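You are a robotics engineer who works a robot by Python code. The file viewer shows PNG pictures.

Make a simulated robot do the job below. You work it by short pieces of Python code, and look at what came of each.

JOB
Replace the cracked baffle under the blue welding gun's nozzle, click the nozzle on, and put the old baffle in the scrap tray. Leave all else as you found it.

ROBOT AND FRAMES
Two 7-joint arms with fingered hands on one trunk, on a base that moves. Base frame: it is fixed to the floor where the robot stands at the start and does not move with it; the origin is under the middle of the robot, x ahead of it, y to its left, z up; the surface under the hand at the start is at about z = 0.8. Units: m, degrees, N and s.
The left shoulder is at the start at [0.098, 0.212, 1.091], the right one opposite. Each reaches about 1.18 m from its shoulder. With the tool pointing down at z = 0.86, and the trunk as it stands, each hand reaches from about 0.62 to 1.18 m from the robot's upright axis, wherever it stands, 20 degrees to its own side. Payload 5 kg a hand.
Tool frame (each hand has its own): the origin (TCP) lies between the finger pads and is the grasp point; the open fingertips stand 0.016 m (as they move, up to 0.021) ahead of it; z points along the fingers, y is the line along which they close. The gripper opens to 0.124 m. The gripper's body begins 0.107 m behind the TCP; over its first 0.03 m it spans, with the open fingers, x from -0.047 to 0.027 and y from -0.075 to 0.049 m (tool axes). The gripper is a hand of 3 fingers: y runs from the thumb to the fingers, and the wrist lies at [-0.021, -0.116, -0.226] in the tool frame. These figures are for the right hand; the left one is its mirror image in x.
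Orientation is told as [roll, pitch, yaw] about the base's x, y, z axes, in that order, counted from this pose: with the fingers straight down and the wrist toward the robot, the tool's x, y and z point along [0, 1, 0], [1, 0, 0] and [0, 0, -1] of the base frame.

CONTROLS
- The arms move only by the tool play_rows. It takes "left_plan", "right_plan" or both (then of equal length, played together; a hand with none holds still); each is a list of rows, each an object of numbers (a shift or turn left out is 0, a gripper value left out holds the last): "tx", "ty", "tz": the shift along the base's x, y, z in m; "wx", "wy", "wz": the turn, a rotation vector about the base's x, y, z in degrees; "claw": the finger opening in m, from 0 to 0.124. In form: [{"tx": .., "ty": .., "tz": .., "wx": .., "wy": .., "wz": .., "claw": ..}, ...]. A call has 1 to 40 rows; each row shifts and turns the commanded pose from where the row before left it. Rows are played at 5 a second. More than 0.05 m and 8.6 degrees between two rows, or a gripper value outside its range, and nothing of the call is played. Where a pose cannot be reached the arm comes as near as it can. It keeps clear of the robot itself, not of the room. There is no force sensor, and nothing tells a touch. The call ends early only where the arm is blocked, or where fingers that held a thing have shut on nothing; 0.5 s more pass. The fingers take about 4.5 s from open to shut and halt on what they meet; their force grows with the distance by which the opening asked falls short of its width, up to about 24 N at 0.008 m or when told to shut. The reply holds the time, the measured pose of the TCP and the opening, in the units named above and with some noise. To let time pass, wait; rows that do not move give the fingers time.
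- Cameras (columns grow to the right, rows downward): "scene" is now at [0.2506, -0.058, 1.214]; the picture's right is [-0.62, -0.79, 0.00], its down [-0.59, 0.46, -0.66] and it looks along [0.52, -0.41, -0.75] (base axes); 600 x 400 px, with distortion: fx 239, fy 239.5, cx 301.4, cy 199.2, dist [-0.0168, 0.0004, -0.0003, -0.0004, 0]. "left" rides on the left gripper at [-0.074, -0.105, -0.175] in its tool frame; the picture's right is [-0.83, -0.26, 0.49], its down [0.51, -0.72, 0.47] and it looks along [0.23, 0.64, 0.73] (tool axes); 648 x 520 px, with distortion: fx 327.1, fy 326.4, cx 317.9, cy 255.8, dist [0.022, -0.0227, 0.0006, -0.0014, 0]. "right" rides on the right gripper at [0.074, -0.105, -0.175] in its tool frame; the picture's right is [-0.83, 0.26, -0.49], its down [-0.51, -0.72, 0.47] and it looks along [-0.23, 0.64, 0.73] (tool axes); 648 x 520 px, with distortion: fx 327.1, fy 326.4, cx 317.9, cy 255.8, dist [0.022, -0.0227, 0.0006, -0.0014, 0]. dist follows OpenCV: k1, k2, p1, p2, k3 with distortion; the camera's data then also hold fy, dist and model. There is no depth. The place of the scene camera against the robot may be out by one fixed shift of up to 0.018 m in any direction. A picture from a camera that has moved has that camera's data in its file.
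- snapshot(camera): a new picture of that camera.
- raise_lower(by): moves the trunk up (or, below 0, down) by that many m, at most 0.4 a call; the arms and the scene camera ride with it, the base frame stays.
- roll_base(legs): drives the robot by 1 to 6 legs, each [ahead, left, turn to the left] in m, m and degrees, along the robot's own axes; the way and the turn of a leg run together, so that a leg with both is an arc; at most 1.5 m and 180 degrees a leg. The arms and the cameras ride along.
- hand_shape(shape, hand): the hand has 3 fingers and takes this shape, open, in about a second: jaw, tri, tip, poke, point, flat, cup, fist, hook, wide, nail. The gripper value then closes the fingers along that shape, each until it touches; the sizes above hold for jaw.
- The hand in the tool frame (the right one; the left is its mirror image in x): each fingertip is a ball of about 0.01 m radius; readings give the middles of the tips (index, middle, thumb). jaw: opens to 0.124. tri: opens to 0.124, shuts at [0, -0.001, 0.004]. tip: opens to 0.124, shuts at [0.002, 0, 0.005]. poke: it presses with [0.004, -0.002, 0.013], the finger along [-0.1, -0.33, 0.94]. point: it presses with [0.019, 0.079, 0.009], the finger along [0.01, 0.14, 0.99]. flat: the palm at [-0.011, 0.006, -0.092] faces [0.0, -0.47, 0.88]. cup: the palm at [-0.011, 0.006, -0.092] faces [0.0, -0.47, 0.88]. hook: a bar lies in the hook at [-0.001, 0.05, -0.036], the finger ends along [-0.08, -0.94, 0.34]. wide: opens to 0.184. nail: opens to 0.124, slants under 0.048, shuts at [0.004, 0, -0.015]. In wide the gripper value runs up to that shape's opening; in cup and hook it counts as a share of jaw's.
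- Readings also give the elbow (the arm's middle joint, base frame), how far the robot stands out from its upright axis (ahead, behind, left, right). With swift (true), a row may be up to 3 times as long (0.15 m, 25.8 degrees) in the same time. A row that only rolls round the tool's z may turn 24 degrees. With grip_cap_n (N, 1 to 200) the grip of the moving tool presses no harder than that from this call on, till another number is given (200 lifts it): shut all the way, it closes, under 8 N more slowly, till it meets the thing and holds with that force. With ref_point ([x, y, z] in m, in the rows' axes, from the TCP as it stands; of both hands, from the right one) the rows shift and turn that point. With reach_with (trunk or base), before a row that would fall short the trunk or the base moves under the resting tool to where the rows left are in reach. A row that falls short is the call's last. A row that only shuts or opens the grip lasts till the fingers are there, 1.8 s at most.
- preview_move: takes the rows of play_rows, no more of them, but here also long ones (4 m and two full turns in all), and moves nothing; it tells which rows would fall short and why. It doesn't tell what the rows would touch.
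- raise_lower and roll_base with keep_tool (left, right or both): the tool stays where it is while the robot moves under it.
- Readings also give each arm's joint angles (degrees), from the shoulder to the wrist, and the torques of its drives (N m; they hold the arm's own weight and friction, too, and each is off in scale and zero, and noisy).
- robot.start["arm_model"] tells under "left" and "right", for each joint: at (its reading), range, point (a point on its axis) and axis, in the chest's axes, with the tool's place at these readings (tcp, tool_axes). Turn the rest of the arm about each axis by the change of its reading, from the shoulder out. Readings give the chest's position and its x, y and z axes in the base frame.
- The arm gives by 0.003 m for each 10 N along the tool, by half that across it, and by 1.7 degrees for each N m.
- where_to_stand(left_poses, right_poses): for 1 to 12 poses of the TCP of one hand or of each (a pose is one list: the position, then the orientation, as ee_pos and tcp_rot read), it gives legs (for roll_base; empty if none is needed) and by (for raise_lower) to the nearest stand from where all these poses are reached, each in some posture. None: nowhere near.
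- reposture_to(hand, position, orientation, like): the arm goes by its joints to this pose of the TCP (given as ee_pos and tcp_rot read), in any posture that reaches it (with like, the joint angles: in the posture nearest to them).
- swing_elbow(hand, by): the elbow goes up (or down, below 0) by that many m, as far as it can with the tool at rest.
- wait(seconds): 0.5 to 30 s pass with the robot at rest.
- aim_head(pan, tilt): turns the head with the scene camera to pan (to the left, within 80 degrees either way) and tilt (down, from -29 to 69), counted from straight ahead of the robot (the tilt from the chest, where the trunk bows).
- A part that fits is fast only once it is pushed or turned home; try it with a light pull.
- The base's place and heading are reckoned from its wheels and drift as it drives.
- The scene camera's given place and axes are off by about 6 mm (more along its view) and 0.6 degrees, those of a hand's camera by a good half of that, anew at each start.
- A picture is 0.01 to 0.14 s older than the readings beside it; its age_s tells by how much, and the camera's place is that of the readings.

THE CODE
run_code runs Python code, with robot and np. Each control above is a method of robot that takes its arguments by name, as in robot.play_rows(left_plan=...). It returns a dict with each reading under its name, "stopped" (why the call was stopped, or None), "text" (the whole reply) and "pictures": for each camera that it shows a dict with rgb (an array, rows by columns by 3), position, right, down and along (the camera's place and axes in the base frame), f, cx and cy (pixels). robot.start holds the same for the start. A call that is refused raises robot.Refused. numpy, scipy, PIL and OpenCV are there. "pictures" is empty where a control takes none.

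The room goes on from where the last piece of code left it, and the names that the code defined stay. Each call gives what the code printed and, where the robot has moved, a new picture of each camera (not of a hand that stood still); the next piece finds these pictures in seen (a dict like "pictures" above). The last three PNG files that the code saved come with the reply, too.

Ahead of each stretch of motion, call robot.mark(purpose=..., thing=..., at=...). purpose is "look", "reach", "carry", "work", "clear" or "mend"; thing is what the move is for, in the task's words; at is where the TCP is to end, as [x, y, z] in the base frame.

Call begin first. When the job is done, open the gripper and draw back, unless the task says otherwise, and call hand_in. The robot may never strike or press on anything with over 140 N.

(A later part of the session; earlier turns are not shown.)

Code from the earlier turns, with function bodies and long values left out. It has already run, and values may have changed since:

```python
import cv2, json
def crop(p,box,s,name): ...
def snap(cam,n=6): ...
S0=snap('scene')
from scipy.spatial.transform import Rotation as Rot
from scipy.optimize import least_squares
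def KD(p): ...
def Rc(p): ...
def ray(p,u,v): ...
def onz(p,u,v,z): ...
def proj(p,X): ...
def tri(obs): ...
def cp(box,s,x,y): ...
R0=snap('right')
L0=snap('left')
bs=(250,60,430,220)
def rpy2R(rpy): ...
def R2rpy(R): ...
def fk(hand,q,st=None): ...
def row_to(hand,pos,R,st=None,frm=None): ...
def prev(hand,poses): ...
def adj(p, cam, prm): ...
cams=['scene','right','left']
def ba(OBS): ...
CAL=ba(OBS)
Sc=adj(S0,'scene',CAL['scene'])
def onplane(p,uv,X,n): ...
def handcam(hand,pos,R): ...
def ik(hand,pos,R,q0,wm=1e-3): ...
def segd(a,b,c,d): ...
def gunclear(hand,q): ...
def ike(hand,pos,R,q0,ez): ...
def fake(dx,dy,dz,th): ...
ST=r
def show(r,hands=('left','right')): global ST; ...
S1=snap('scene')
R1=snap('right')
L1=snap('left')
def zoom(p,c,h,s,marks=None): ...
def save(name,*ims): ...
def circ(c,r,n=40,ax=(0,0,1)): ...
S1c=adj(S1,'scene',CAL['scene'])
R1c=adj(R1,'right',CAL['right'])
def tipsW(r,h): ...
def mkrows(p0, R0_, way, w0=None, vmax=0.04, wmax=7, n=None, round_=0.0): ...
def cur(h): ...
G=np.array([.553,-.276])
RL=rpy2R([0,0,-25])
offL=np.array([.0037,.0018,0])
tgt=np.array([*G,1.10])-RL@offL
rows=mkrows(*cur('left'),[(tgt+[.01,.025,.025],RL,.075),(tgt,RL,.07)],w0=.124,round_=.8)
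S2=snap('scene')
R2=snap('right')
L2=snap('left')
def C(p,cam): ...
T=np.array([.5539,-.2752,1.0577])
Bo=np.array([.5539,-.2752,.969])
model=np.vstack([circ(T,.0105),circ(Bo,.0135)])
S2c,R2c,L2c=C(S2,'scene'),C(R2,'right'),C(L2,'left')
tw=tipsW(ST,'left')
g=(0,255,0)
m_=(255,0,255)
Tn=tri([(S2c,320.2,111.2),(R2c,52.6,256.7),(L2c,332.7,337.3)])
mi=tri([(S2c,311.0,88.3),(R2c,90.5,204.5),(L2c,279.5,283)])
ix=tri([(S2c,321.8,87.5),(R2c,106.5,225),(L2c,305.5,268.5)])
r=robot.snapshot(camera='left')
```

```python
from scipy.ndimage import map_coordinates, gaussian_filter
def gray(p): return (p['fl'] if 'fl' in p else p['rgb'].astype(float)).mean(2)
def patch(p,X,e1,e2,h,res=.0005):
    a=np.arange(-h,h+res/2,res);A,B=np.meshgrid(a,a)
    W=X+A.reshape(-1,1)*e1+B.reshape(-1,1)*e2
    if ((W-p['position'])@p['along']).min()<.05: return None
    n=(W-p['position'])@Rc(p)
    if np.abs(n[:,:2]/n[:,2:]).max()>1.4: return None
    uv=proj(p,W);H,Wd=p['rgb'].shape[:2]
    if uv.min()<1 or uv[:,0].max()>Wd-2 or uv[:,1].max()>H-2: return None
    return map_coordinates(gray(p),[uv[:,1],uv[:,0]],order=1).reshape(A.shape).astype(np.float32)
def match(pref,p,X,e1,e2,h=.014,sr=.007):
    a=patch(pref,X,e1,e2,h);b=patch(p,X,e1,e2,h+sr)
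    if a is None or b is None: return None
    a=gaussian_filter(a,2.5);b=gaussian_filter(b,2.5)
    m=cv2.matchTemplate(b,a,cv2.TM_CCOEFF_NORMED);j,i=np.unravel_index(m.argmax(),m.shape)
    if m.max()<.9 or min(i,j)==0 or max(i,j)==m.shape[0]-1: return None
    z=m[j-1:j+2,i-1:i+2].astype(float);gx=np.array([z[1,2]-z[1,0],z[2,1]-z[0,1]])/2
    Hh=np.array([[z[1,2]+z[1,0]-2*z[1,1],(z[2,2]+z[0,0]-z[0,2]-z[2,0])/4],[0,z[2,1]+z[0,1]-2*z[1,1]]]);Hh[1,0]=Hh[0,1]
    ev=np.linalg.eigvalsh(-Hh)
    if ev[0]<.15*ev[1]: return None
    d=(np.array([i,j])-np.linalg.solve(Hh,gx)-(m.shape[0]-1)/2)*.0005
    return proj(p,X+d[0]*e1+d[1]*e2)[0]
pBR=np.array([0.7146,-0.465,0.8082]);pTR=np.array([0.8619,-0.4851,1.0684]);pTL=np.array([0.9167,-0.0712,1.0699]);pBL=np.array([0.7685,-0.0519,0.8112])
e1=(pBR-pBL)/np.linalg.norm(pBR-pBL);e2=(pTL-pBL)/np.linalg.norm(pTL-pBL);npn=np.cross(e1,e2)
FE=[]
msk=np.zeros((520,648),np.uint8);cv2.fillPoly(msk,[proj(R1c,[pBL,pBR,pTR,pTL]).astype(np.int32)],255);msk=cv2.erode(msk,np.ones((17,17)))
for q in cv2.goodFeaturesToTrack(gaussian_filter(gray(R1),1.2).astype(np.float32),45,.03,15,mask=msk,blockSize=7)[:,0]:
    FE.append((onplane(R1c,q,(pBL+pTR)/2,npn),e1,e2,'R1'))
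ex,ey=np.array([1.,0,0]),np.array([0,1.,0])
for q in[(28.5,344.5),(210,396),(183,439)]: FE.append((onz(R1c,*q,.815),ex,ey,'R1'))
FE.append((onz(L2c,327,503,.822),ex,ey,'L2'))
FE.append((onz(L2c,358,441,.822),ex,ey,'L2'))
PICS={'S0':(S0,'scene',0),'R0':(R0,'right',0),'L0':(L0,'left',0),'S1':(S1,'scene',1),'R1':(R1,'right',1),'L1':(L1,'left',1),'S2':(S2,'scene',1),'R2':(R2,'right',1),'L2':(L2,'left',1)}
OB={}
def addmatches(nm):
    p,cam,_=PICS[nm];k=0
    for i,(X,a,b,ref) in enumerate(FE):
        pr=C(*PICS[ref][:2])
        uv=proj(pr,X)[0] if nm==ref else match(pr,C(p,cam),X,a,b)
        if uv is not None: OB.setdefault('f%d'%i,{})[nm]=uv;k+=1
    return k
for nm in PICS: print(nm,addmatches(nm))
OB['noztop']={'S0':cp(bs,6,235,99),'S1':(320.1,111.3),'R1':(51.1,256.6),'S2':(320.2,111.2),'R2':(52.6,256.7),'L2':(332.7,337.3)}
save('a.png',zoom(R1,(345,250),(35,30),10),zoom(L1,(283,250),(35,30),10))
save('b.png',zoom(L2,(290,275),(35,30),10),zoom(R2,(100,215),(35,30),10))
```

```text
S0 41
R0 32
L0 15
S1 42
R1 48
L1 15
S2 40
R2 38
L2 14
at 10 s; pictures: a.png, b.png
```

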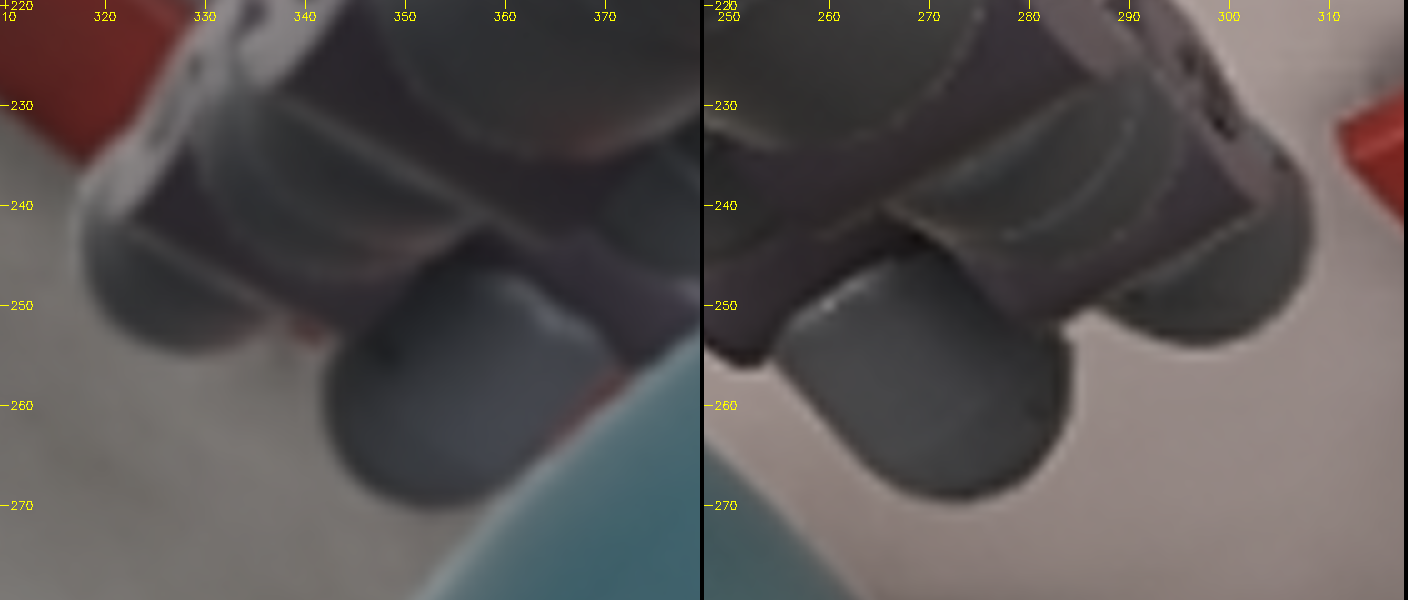

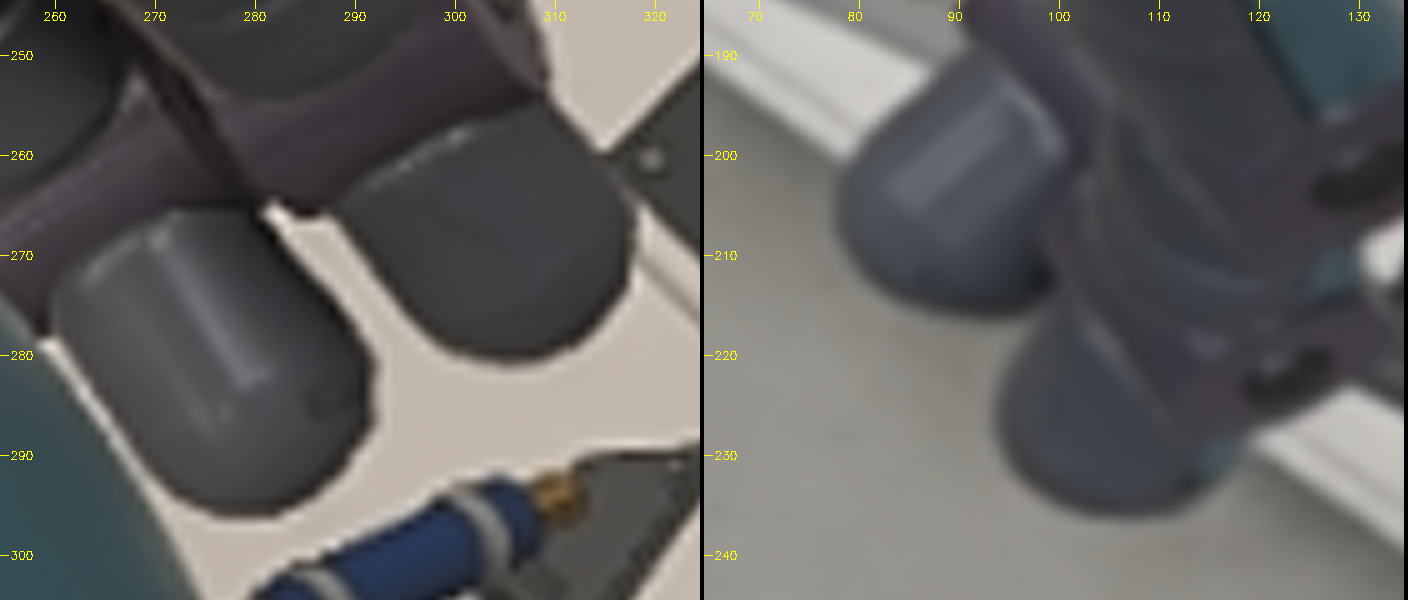

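```python
MR=np.array([[-.8310,.2620,-.4908],[-.5062,-.7220,.4717],[-.2308,.6404,.7326]]).T
U,_,V=np.linalg.svd(MR);MR=U@V
ML=np.diag([-1,1,1])@MR@np.diag([-1,1,1])
MOUNT={'right':(np.array([.0737,-.1047,-.1747]),MR),'left':(np.array([-.0737,-.1047,-.1747]),ML)}
def tool_of(p,h):
    Rt=Rc(p)@MOUNT[h][1].T;return np.array(p['position'])-Rt@MOUNT[h][0],Rt
print([ (n,tool_of(*PICS[n][:2])[0],R2rpy(tool_of(*PICS[n][:2])[1]).round(2)) for n in('R1','R2','L1','L2')],S1['position'],S2['position'])
ftR=np.array(robot.start['right_fingertips']);ftL=np.array(robot.start['left_fingertips']);ft2=np.array(ST['left_fingertips'])
# (picture, picture that gives the tool pose, point in the tool frame, pixel, sigma)
TIPS=[('R1','R1',ftR[0],(329,243.5),.6),('R1','R1',ftR[1],(353.3,258.8),.6),('L1','L1',ftL[0],(296.8,242.7),.6),('L1','L1',ftL[1],(272.6,257.9),.9),
 ('L2','L2',ft2[0],(305.7,268.5),.6),('L2','L2',ft2[1],(279.4,283.7),.6),('R2','L2',ft2[0],(106.8,225.8),.9),('R2','L2',ft2[1],(91.5,205.3),.9),
 ('S2','L2',ft2[1],(311.1,88.4),.4),('S2','L2',ft2[2],(328.9,100.3),.6)]
EE={'L2':np.array(ST['left_ee_pos']),'R2':np.array(ST['right_ee_pos']),'L1':np.array([0.7336,0.1177,1.1636]),'R1':np.array([0.531,-0.4768,1.2119])}
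def fproj(p,X):
    n=(X-p['position'])@np.array([p['right'],p['down'],p['along']]).T
    x=n[:,0]/n[:,2];y=n[:,1]/n[:,2];k1,k2,p1,p2,_=p['dist'];r2=x*x+y*y;f=1+k1*r2+k2*r2*r2
    return np.stack([p['f']*(x*f+2*p1*x*y+p2*(r2+2*x*x))+p['cx'],p['fy']*(y*f+p1*(r2+2*y*y)+2*p2*x*y)+p['cy']],1)
def ba2(verbose=True):
    global CAL,FIT,PT
    pn=list(PICS);names=[n for n in OB if len(OB[n])>=3 or (not n.startswith('f') and len(OB[n])>=2)]
    X0=np.array([tri([(C(*PICS[k][:2]),*uv) for k,uv in OB[n].items()])[0] for n in names])
    sig=np.concatenate([[.01]*3,[np.radians(.4)]*3]+[[.003]*3,[np.radians(.3)]*3]*2+[[.002,.002,.003]]+[[.0005]*3,[np.radians(.06)]*3]*len(pn))
    N=len(sig)
    idx={k:[i for i,n in enumerate(names) if k in OB[n]] for k in pn};uvs={k:np.array([OB[names[i]][k] for i in idx[k]]).reshape(-1,2) for k in pn}
    lite={k:{a:b for a,b in PICS[k][0].items()} for k in pn}
    from functools import lru_cache
    @lru_cache(None)
    def one(k,a,b,d):
        p,cam,stn=PICS[k];pn_=adj(p,cam,np.array(a));q=adj(pn_,cam,np.array(b))
        if stn==0:
            Rz=Rot.from_rotvec([0,0,d[2]]).as_matrix();q['position']=Rz@q['position']+[d[0],d[1],0]
            for ax in('right','down','along'): q[ax]=Rz@q[ax]
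        if cam!='scene': q['tool']=tool_of(pn_,cam)
        return q
    def cams_(x):
        return {k:one(k,tuple(x[21+6*j:27+6*j]),tuple(x[6*cams.index(PICS[k][1]):6*cams.index(PICS[k][1])+6]),tuple(x[18:21])) for j,k in enumerate(pn)}
    def f(x):
        cs=cams_(x);X=x[N:].reshape(-1,3);r=[x[:N]/sig]
        for k in pn:
            if idx[k]:
                e=((fproj(cs[k],X[idx[k]])-uvs[k])/.25).ravel(); r.append(np.sign(e)*np.sqrt(4*np.log1p(e*e/4)))
        for k,kt,pt,uv,s in TIPS:
            t,Rt=cs[kt]['tool'];r.append((fproj(cs[k],(t+Rt@pt)[None])[0]-uv)/s)
        for k,e in EE.items(): r.append((cs[k]['tool'][0]-e)/.0008)
        return np.concatenate(r)
    s=least_squares(f,np.concatenate([CAL[c] for c in cams]+[np.zeros(N-18),X0.ravel()]),x_scale=.003,max_nfev=25)
    CAL={c:s.x[6*k:6*k+6] for k,c in enumerate(cams)};FIT=cams_(s.x);PT=dict(zip(names,s.x[N:].reshape(-1,3)))
    if verbose:
        for c in cams: print(c,CAL[c][:3],np.degrees(CAL[c][3:]))
        nt=2*len(TIPS)+3*len(EE)
        print('drift',s.x[18:21],'rms px',np.sqrt(np.mean(s.fun[N:-nt]**2))*.25,'prior rms',np.sqrt(np.mean(s.fun[21:N]**2)));print('tips/ee',s.fun[-nt:].round(1))
        for n in names:
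            if not n.startswith('f'): print(n,PT[n],{k:(proj(FIT[k],PT[n])[0]-uv).round(1).tolist() for k,uv in OB[n].items()})
import time;t0=time.time();ba2();print(time.time()-t0)
for k in('L2','R2'): print(k,FIT[k]['tool'][0],R2rpy(FIT[k]['tool'][1]))
print({n:PT[n] for n in PT if n in['f%d'%i for i in range(45,50)]})
t,Rt=FIT['L2']['tool'];print('nozzle in the tool',Rt.T@(PT['noztop']-t))
```

```text
[('R1', array([ 0.5322, -0.4785,  1.212 ]), array([-0.1 ,  0.06, -0.15])), ('R2', array([ 0.5324, -0.4759,  1.2119]), array([-0.04, -0.05,  0.01])), ('L1', array([0.7328, 0.1175, 1.163 ]), array([ 0.13, -0.02, -0.08])), ('L2', array([ 0.5482, -0.2782,  1.0972]), array([  0.07,  -0.11, -24.96]))] [0.1656 0.0391 1.2319] [0.1649 0.0398 1.2312]
scene [ 0.0062  0.0128 -0.0026] [-0.2238  0.3633 -0.7418]
right [0.0041 0.0012 0.0007] [ 0.2464 -0.102  -0.2701]
left [ 0.0025 -0.0002  0.0016] [-0.2104  0.353   0.1102]
drift [ 0.0011 -0.0011 -0.0014] rms px 0.04338038615374839 prior rms 0.5638786116248171
tips/ee [-0.5  0.1  1.2 -0.7  0.3 -0.3 -0.7  1.7 -1.4  0.3  2.   0.2  0.3 -0.   0.6  1.9  0.2  0.2 -1.4 -1.6  0.7  0.8 -1.1  0.  -0.8 -0.5 -0.7 -0.5 -0.9  1.6 -0.6
 -0.1]
noztop [ 0.5529 -0.2786  1.0568] {'S0': [-0.0, 0.1], 'S1': [0.1, 0.1], 'R1': [0.0, 0.1], 'S2': [0.1, -0.0], 'R2': [-0.1, -0.1], 'L2': [-0.1, -0.1]}
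1.6976113319396973
L2 [ 0.5483 -0.2784  1.098 ] [  0.0843  -0.1358 -24.9704]
R2 [ 0.5316 -0.4765  1.2119] [-0.0639 -0.0092 -0.071 ]
{'f46': array([ 0.5586, -0.4988,  0.8148]), 'f45': array([ 0.5237, -0.2467,  0.8146])}
nozzle in the tool [0.0017 0.0041 0.0412]
at 10 s; pictures: none, as the robot has not moved
```

```python
G=PT['noztop'][:2].copy();ZT=PT['noztop'][2]
CMD={'left':[FIT['L2']['tool'][0].copy(),rpy2R([0.05,-.1,-25]),.07],'right':[FIT['R2']['tool'][0].copy(),rpy2R([0,0,-.1]),.124]}
LOG=[]
def apply(h,rows):
    for w in rows:
        CMD[h][0]=CMD[h][0]+[w.get('tx',0),w.get('ty',0),w.get('tz',0)]
        CMD[h][1]=Rot.from_rotvec([w.get('wx',0),w.get('wy',0),w.get('wz',0)],degrees=True).as_matrix()@CMD[h][1]
        if 'claw' in w: CMD[h][2]=w['claw']
def play(left=None,right=None,**kw):
    a={}
    if left: a['left_plan']=left
    if right: a['right_plan']=right
    r=robot.play_rows(**a,**kw)
    hs=[h for h,x in(('left',left),('right',right)) if x]
    show(r,hs)
    for h,x in(('left',left),('right',right)):
        if x:
            apply(h,x);print('   cmd',CMD[h][0],R2rpy(CMD[h][1]).round(1),'meas-cmd mm',((np.array(r[h+'_ee_pos'])-CMD[h][0])*1e3).round(1),'fk-cmd',((fk(h,r[h+'_joint angles'],r)[0]-CMD[h][0])*1e3).round(1))
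    LOG.append(({h:[np.copy(v) for v in CMD[h]] for h in CMD},{k:v for k,v in r.items() if k!='pictures'}))
    return r
def plan(h,way,grip=False,**kw): return mkrows(CMD[h][0],CMD[h][1],way,w0=CMD[h][2] if grip else None,**kw)
gN=np.array([*G,ZT-.040])-RL@offL
rows=plan('left',[(gN+[0,0,.055],RL,.062),(gN,RL,.045)],grip=True,vmax=.015)
robot.mark(purpose='reach',thing="the welding gun's nozzle",at=gN.tolist())
r=play(left=rows+[{'claw':0.0},{}])
S3=snap('scene');R3=snap('right');L3=snap('left')
save('a.png',zoom(S3,(320,120),(25,50),9),zoom(R3,(70,260),(70,90),5))
save('b.png',zoom(L3,(320,320),(100,100),5))
```

```text
t 14.2 stopped None base [-0.0993, 0.0996, -0.2] chest [-0.0166, 0.0989, 1.1025]
left [0.5486, -0.2821, 1.0184] [-0.1, 0.0, -25.1] w 0.018 tips [[-0.0089, 0.0156, 0.0052], [0.0158, 0.0201, 0.0055], [-0.0008, -0.0179, 0.0025]] 
   q [142.7, -5.3, -88.1, 88.4, 71.5, -78.1, 72.7] tau [33.72, 15.75, 25.12, -9.2, -0.46, -0.61, -0.07] elb [0.4495, 0.2288, 1.2276]
   cmd [ 0.5497 -0.2812  1.0168] [  0.   0. -25.] meas-cmd mm [-1.1 -0.9  1.6] fk-cmd [ 1.1 -0.4  2.2]
at 14 s; pictures: scene, left, a.png, b.png
```

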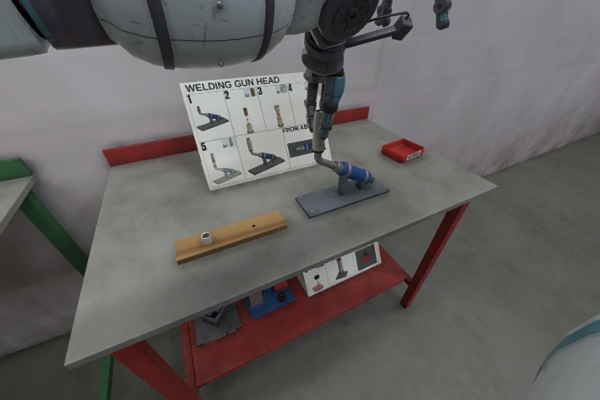

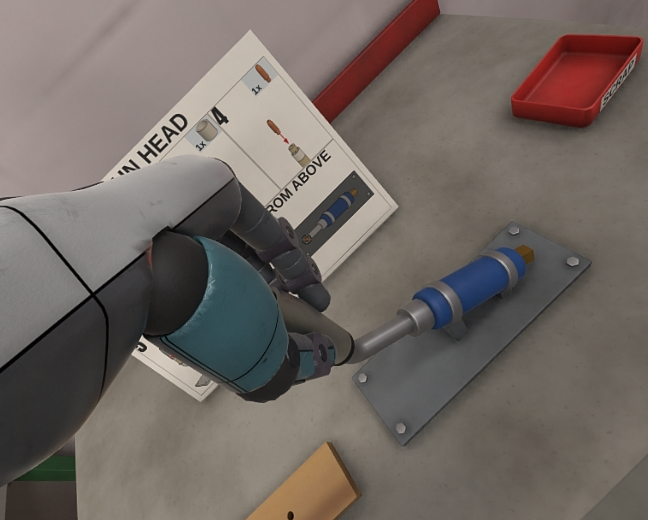

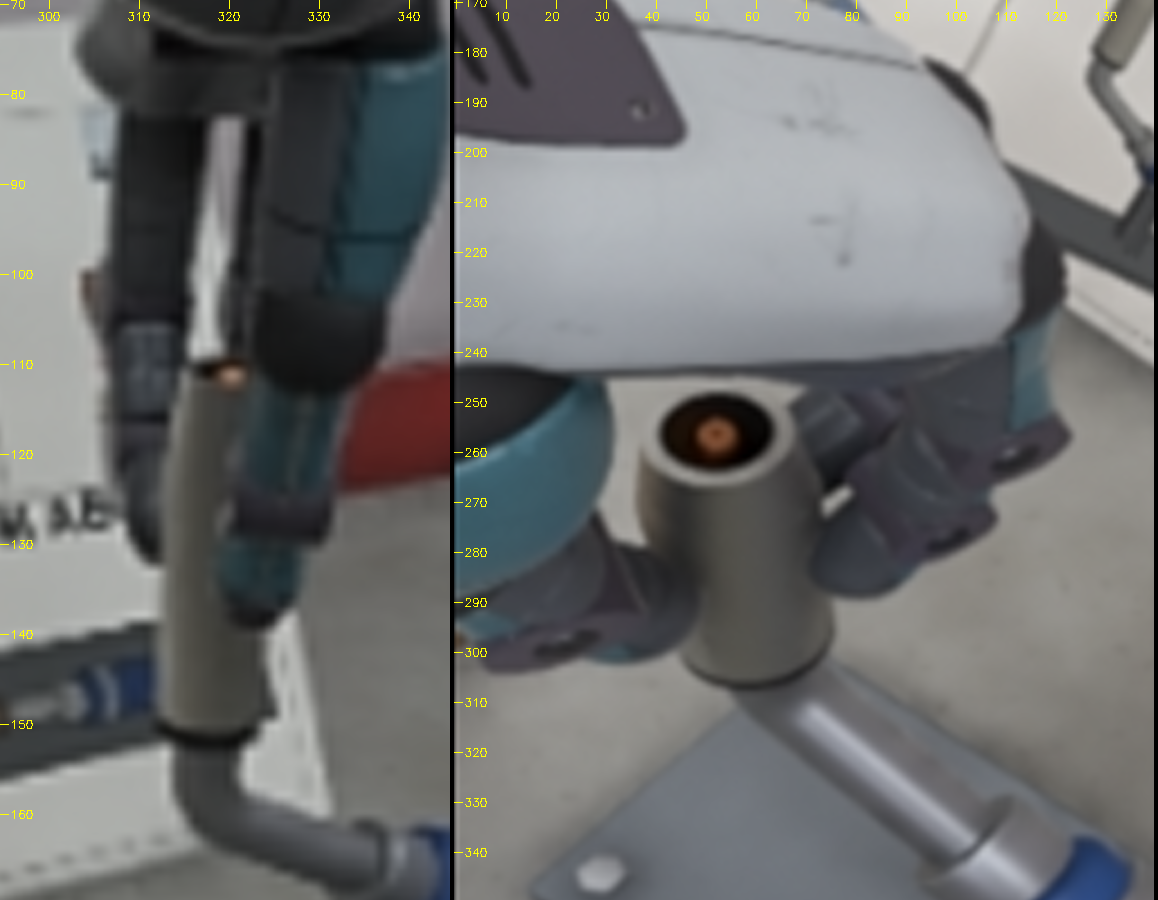

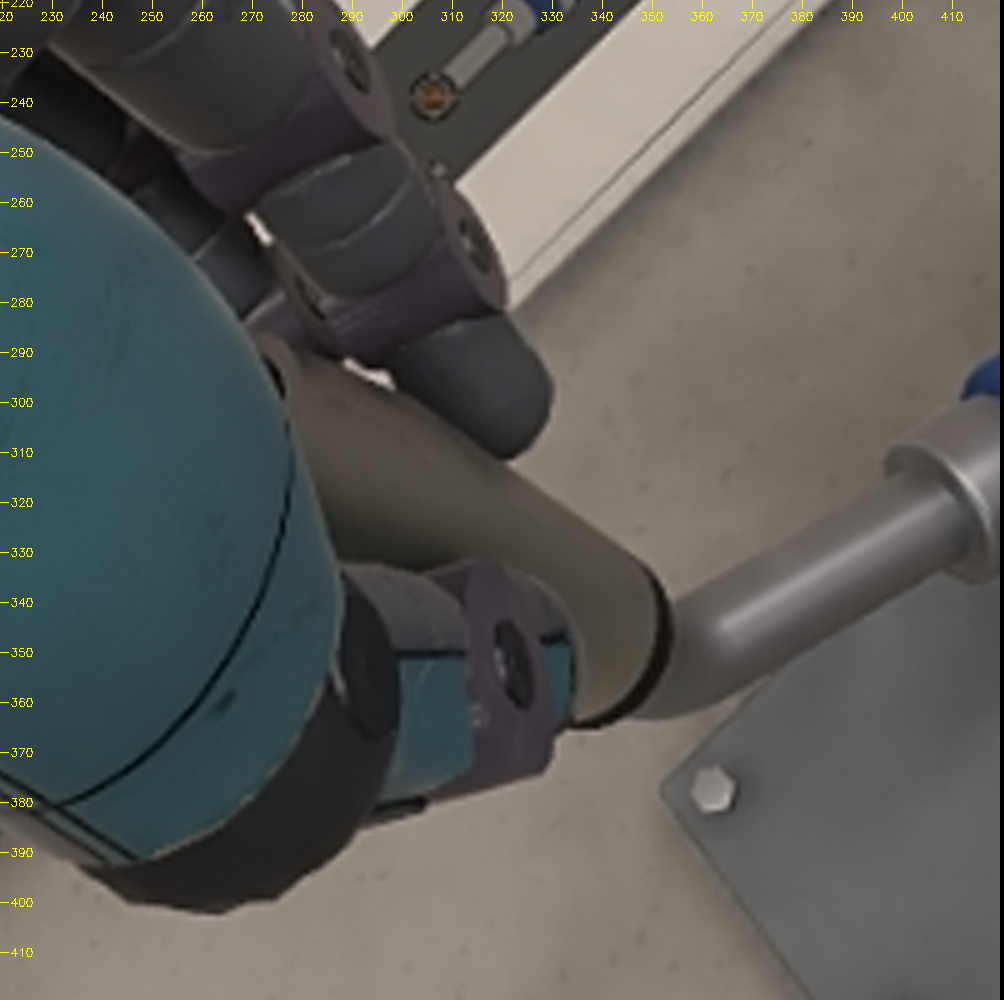

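```python
GRN=[np.copy(v) for v in CMD['left']]
robot.mark(purpose='work',thing="the welding gun's nozzle",at=(gN+[0,0,.105]).tolist())
r=play(left=[{'tz':z} for z in(.002,.003,.003,.003,.003,.004,.004)])
S4=snap('scene');R4=snap('right');L4=snap('left')
save('a.png',zoom(S4,(320,120),(25,50),9),zoom(R4,(70,260),(70,90),5))
save('b.png',zoom(L4,(320,320),(100,100),5))
```

```text
t 16.2 stopped None base [-0.0993, 0.0996, -0.2] chest [-0.0173, 0.0986, 1.1024]
left [0.5507, -0.2828, 1.0438] [-0.4, 0.1, -24.9] w 0.0162 tips [[-0.0081, 0.0128, 0.0039], [0.0147, 0.0214, 0.0055], [-0.0033, -0.0164, 0.0034]] 
   q [143.7, -5.4, -86.2, 87.1, 72.9, -79.5, 71.1] tau [36.5, 17.15, 27.02, -7.32, -0.63, -0.55, 0.01] elb [0.4513, 0.2284, 1.2395]
   cmd [ 0.5497 -0.2812  1.0388] [  0.   0. -25.] meas-cmd mm [ 1.  -1.6  5. ] fk-cmd [ 1.  -0.5  5.4]
at 16 s; pictures: scene, left, a.png, b.png
```

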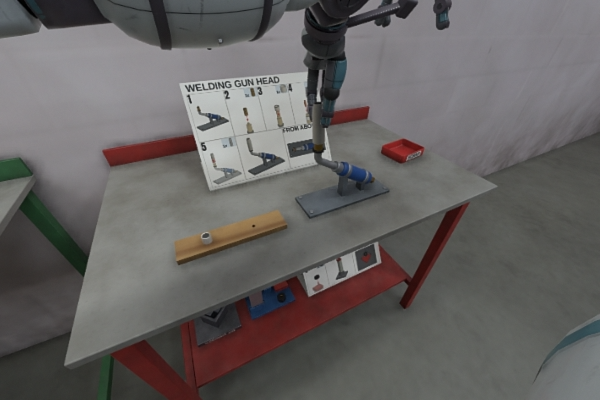

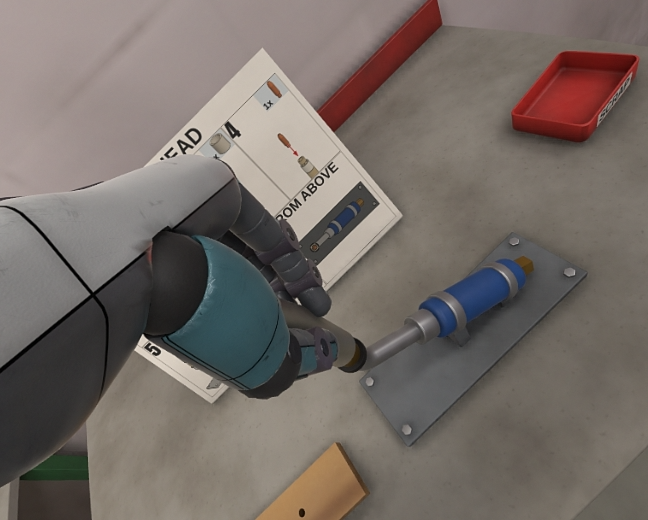

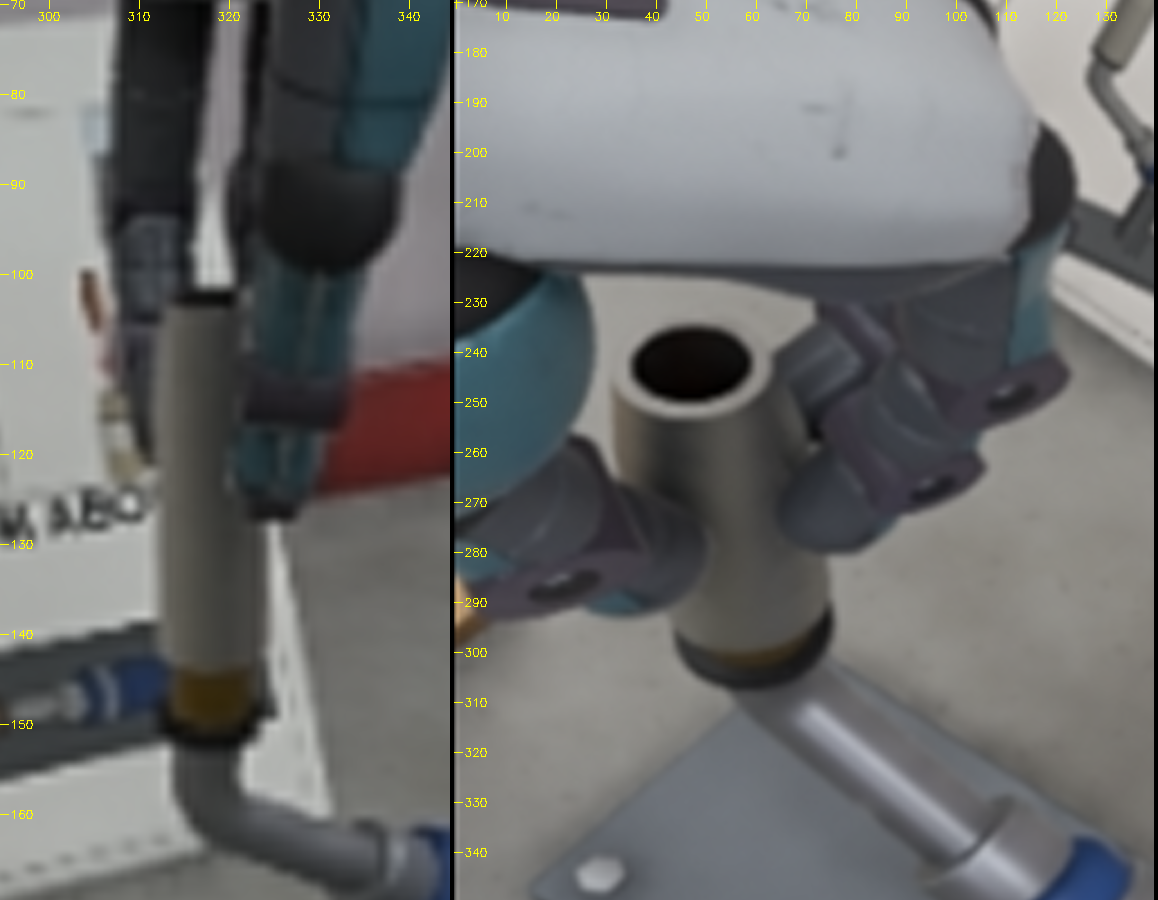

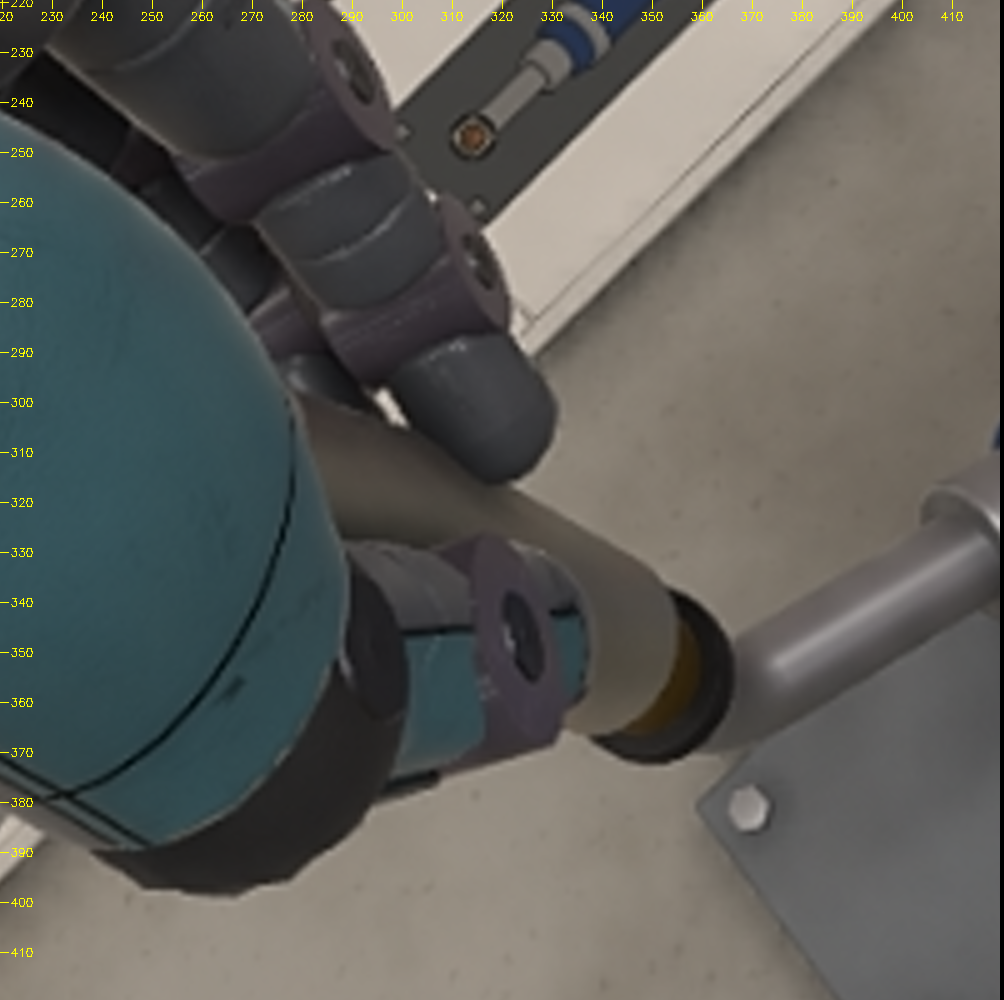

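```python
def addpic(nm,p,cam):
    PICS[nm]=(p,cam,1);return addmatches(nm)
# refresh the patch places with the new calibration
def refresh():
    for i,(X,a,b,ref) in enumerate(FE):
        n='f%d'%i
        if n in PT: X=PT[n]
        o,d=ray(C(*PICS[ref][:2]),*OB[n][ref]);FE[i]=(o+d*((X-o)@d),a,b,ref)
refresh()
for nm,p,cam in(('L3',L3,'left'),('L4',L4,'left'),('R4',R4,'right'),('S4',S4,'scene')): print(nm,addpic(nm,p,cam))
def blob(p,uv,r=6,dark=False):
    g_=gray(p);u,v=uv
    for _ in range(4):
        yy,xx=np.mgrid[int(v)-r-1:int(v)+r+2,int(u)-r-1:int(u)+r+2];z=g_[yy,xx]*(-1 if dark else 1);m=(xx-u)**2+(yy-v)**2<=r*r
        lo,hi=np.percentile(z[m],20),np.percentile(z[m],92);w=np.clip((z-lo)/(hi-lo)-.25,0,.4)*m
        u,v=(w*xx).sum()/w.sum(),(w*yy).sum()/w.sum()
    return (u,v)
EE['L3']=np.array(LOG[0][1]['left_ee_pos']);EE['L4']=np.array(LOG[1][1]['left_ee_pos'])
OB['hole']={'L2':blob(L2,(327,503),7,True),'S0':blob(S0,(217,225),4,True),'S2':blob(S2,(253.5,226),3,True),'L4':blob(L4,(302,512),5,True)}
ba2()
for k in('L3','L4'):
    t,Rt=FIT[k]['tool'];print(k,t,R2rpy(Rt),'gun axis in the tool',Rt.T@(PT['noztop']-t))
nt=tri([(FIT['R4'],*blob(R4,(47.5,242),15,True)),(FIT['S4'],317.9,102.5)]);print(nt, Rt.T@(nt[0]-t))
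def cc(ft):
    P_=np.array(ft)[:,:2];A=2*(P_[1:]-P_[0]);b=(P_[1:]**2).sum(1)-(P_[0]**2).sum();c=np.linalg.solve(A,b);return c,np.linalg.norm(c-P_[0]),np.degrees(np.arctan2(*(P_-c).T[::-1])).round()
for l in LOG: print(cc(l[1]['left_fingertips']))
```

```text
L3 12
L4 10
R4 44
S4 39
scene [ 0.0065  0.0125 -0.0029] [-0.2623  0.3677 -0.7763]
right [0.004  0.0012 0.0006] [ 0.2257 -0.0787 -0.2631]
left [ 0.0024 -0.0001  0.0018] [-0.2012  0.3719  0.0852]
drift [ 0.0011 -0.0013 -0.0014] rms px 0.04461157665587623 prior rms 0.5602394526536038
tips/ee [-0.6  0.1  1.  -0.8  0.4 -0.4 -0.7  1.6 -1.4  0.3  2.   0.2  0.3 -0.   0.6  1.9  0.3  0.1 -1.5 -1.6  0.5  0.6 -0.9 -0.1 -0.9 -0.4 -0.7 -0.6 -1.   1.5 -0.7
 -0.   1.6 -0.7 -0.4 -0.6  0.2 -1.1]
noztop [ 0.5527 -0.2788  1.057 ] {'S0': [-0.1, 0.1], 'S1': [0.1, 0.1], 'R1': [0.0, 0.1], 'S2': [0.1, -0.1], 'R2': [-0.1, -0.1], 'L2': [-0.1, -0.1]}
hole [ 0.556  -0.0977  0.8146] {'L2': [-0.1, 0.1], 'S0': [0.2, -0.0], 'S2': [0.1, 0.1], 'L4': [-0.0, -0.1]}
L3 [ 0.5499 -0.2826  1.0181] [ -0.0205  -0.16   -25.0986] gun axis in the tool [ 0.0047  0.0011 -0.0389]
L4 [ 0.5502 -0.2827  1.0429] [ -0.184    0.0559 -25.0852] gun axis in the tool [ 0.0046  0.0006 -0.0141]
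(array([ 0.554 , -0.2749,  1.0732]), [0.0022, 0.0022]) [ 0.0085  0.0002 -0.0304]
(array([0.0064, 0.0016]), np.float64(0.02076754978002475), array([ 138.,   63., -110.]))
(array([0.0095, 0.0007]), np.float64(0.021349611168181324), array([ 145.,   76., -127.]))
at 16 s; pictures: none, as the robot has not moved
```

```python
d=RL@np.array([.0040,-.0004,0])
robot.mark(purpose='mend',thing="the welding gun's nozzle",at=(gN+d+[0,0,.004]).tolist())
rows=[{'tz':-.004},{'tz':-.004},{'tz':-.002},{'claw':.036},{'tx':d[0]/2,'ty':d[1]/2,'tz':-.005},{'tx':d[0]/2,'ty':d[1]/2,'tz':-.005}]
r=play(left=rows)
S5=snap('scene');R5=snap('right');L5=snap('left')
def pnp(p,cam,extra=[]):
    pc=C(p,cam);Xs=[];uv=[]
    for i,(X,a,b,ref) in enumerate(FE):
        n='f%d'%i
        if n not in PT: continue
        m=match(C(*PICS[ref][:2]),pc,X,a,b)
        if m is not None: Xs.append(PT[n]);uv.append(m)
    for X,m in extra: Xs.append(X);uv.append(m)
    Xs=np.array(Xs).reshape(-1,3);uv=np.array(uv).reshape(-1,2)
    def f(x):
        q=adj(pc,cam,x);e=((fproj(q,Xs)-uv)/.2).ravel();return np.concatenate([x/([.0008]*3+[np.radians(.08)]*3),np.sign(e)*np.sqrt(4*np.log1p(e*e/4))])
    s=least_squares(f,np.zeros(6),x_scale=.001);q=adj(pc,cam,s.x);q['n']=len(Xs)
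    if cam!='scene':
        Rm=Rot.from_rotvec(CAL[cam][3:]).as_matrix();Rn=Rc(q)@Rm.T;pn=dict(position=q['position']-Rn@CAL[cam][:3]);pn['right'],pn['down'],pn['along']=Rn.T
        q['tool']=tool_of(pn,cam)
    return q
refresh()
T=PT['noztop'].copy();G=T[:2].copy();ZT=T[2]
L5f=pnp(L5,'left');t,Rt=L5f['tool'];print(L5f['n'],t,R2rpy(Rt),Rt.T@(T-t))
save('a.png',zoom(S5,(320,120),(25,50),9),zoom(R5,(70,260),(70,90),5))
save('b.png',zoom(L5,(320,320),(100,100),5))
```

```text
t 18.8 stopped None base [-0.0993, 0.0996, -0.2] chest [-0.0171, 0.0983, 1.1013]
left [0.5518, -0.2788, 1.0192] [-0.1, 0.1, -25.0] w 0.0379 tips [[-0.0078, 0.0279, 0.0054], [0.0158, 0.0285, 0.0049], [-0.0003, -0.0283, 0.0029]] 
   q [142.6, -4.9, -88.0, 88.6, 71.8, -78.2, 72.4] tau [34.02, 12.26, 27.09, -5.86, -0.07, 0.12, 0.07] elb [0.4547, 0.2351, 1.2301]
   cmd [ 0.551  -0.2774  1.0188] [  0.   0. -25.] meas-cmd mm [ 0.8 -1.4  0.4] fk-cmd [ 0.  -1.  -0.7]
11 [ 0.5515 -0.2781  1.0197] [ -0.0556   0.068  -25.0543] [-0.0002  0.0014 -0.0372]
at 19 s; pictures: scene, left, a.png, b.png
```

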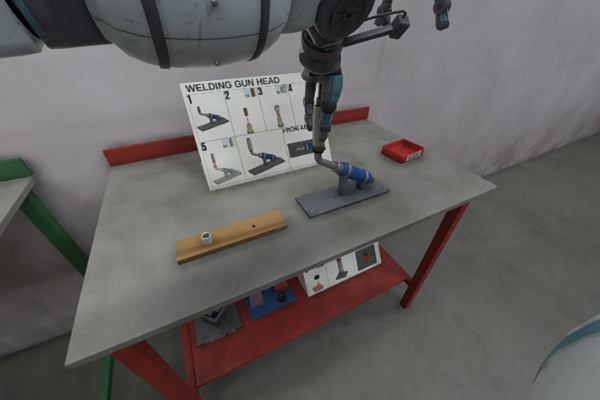

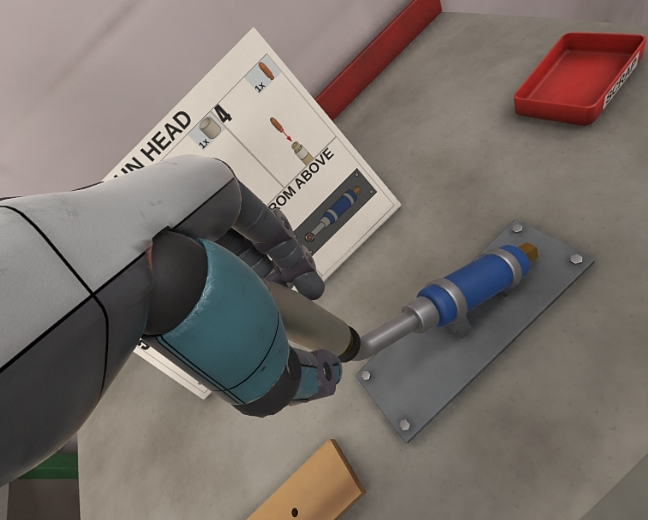

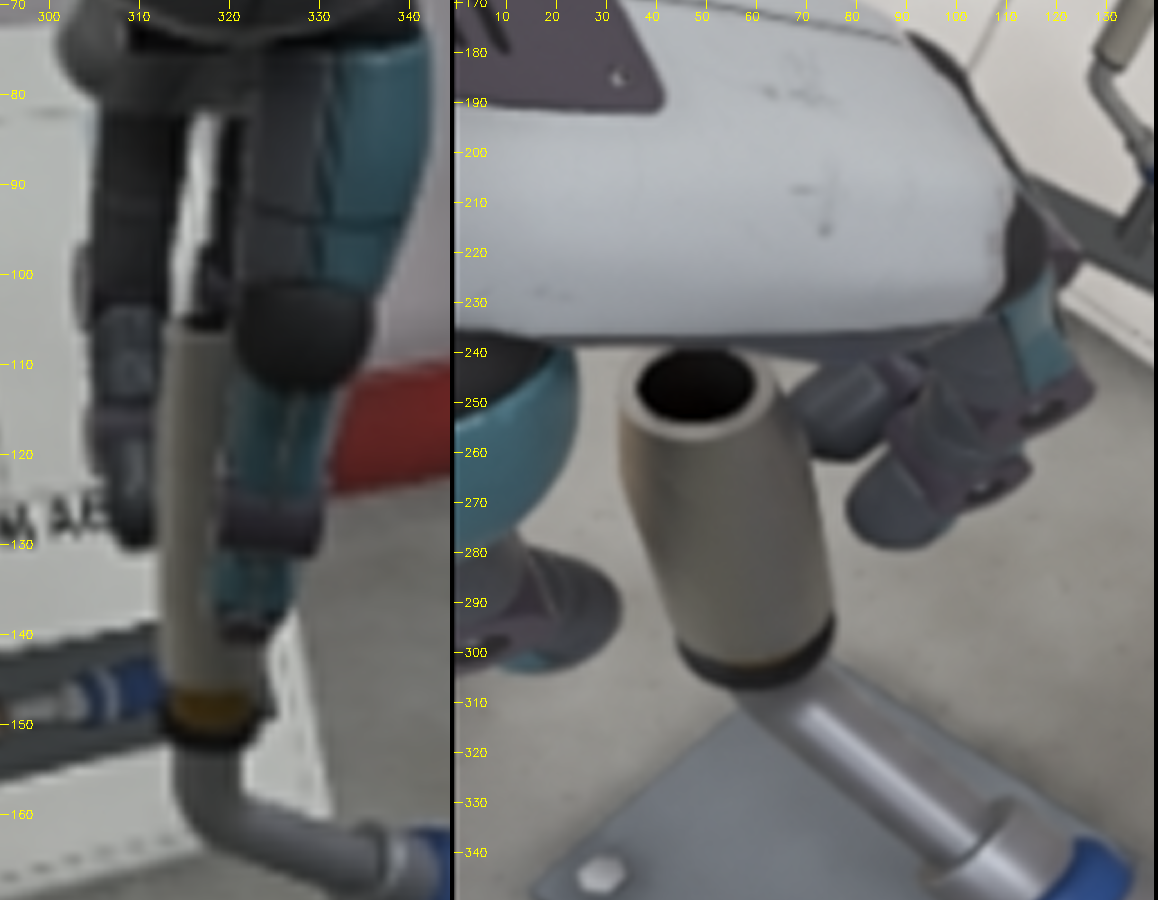

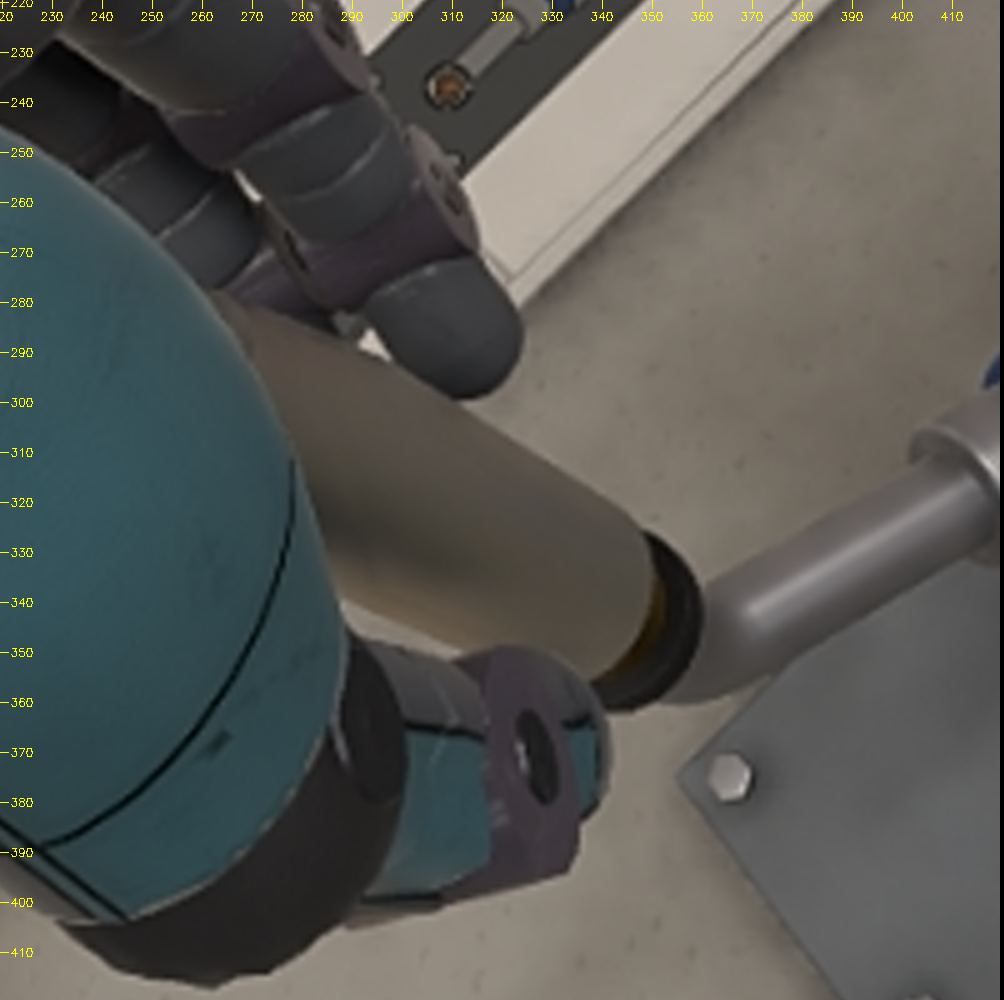

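```python
r=play(left=[{'claw':0.0},{}],grip_cap_n=12)
c=cc(r['left_fingertips']);print(c)
L6=snap('left');R6=snap('right');S6=snap('scene')
GRN=[np.copy(v) for v in CMD['left']]
if abs(c[0][0]-.002)<.003:
    robot.mark(purpose='carry',thing="the welding gun's nozzle",at=(CMD['left'][0]+[0,0,.095]).tolist())
    r=play(left=plan('left',[(CMD['left'][0]+[0,0,.095],RL,0)],vmax=.009));print(cc(r['left_fingertips']))
S7=snap('scene');R7=snap('right');L7=snap('left')
save('a.png',zoom(S7,(320,110),(25,55),9),zoom(R7,(70,240),(70,95),5))
save('b.png',zoom(L7,(330,330),(100,100),5))
```

```text
t 20.8 stopped None base [-0.0992, 0.0996, -0.2] chest [-0.0168, 0.0983, 1.1012]
left [0.5525, -0.2776, 1.0183] [-0.1, 0.1, -25.0] w 0.0216 tips [[-0.009, 0.0203, 0.0046], [0.0158, 0.0166, 0.0057], [-0.0014, -0.0226, 0.0035]] 
   q [142.6, -4.9, -88.0, 88.6, 71.7, -78.2, 72.4] tau [33.8, 10.8, 26.33, -6.28, 0.27, 0.08, 0.08] elb [0.4547, 0.2351, 1.2301]
   cmd [ 0.551  -0.2774  1.0188] [  0.   0. -25.] meas-cmd mm [ 1.5 -0.2 -0.5] fk-cmd [ 0.8 -1.  -0.8]
(array([ 0.0006, -0.0001]), np.float64(0.022574251728266645), array([115.,  48., -95.]))
t 23.8 stopped None base [-0.0992, 0.0996, -0.2] chest [-0.0171, 0.099, 1.1039]
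left [0.5524, -0.2782, 1.1147] [-0.1, 0.1, -25.0] w 0.0188 tips [[-0.0078, 0.0191, 0.0055], [0.0155, 0.0168, 0.0055], [0.0003, -0.0214, 0.0026]] 
   q [150.5, -5.3, -85.6, 83.3, 80.4, -79.3, 67.5] tau [31.61, 16.17, 24.69, -9.62, -0.31, 0.24, -0.07] elb [0.4274, 0.2288, 1.2887]
   cmd [ 0.551  -0.2774  1.1138] [  0.   0. -25.] meas-cmd mm [ 1.4 -0.8  0.9] fk-cmd [ 0.7 -0.2  2.1]
(array([0.0021, 0.    ]), np.float64(0.021489756476524728), array([117.,  51., -95.]))
at 24 s; pictures: scene, left, a.png, b.png
```

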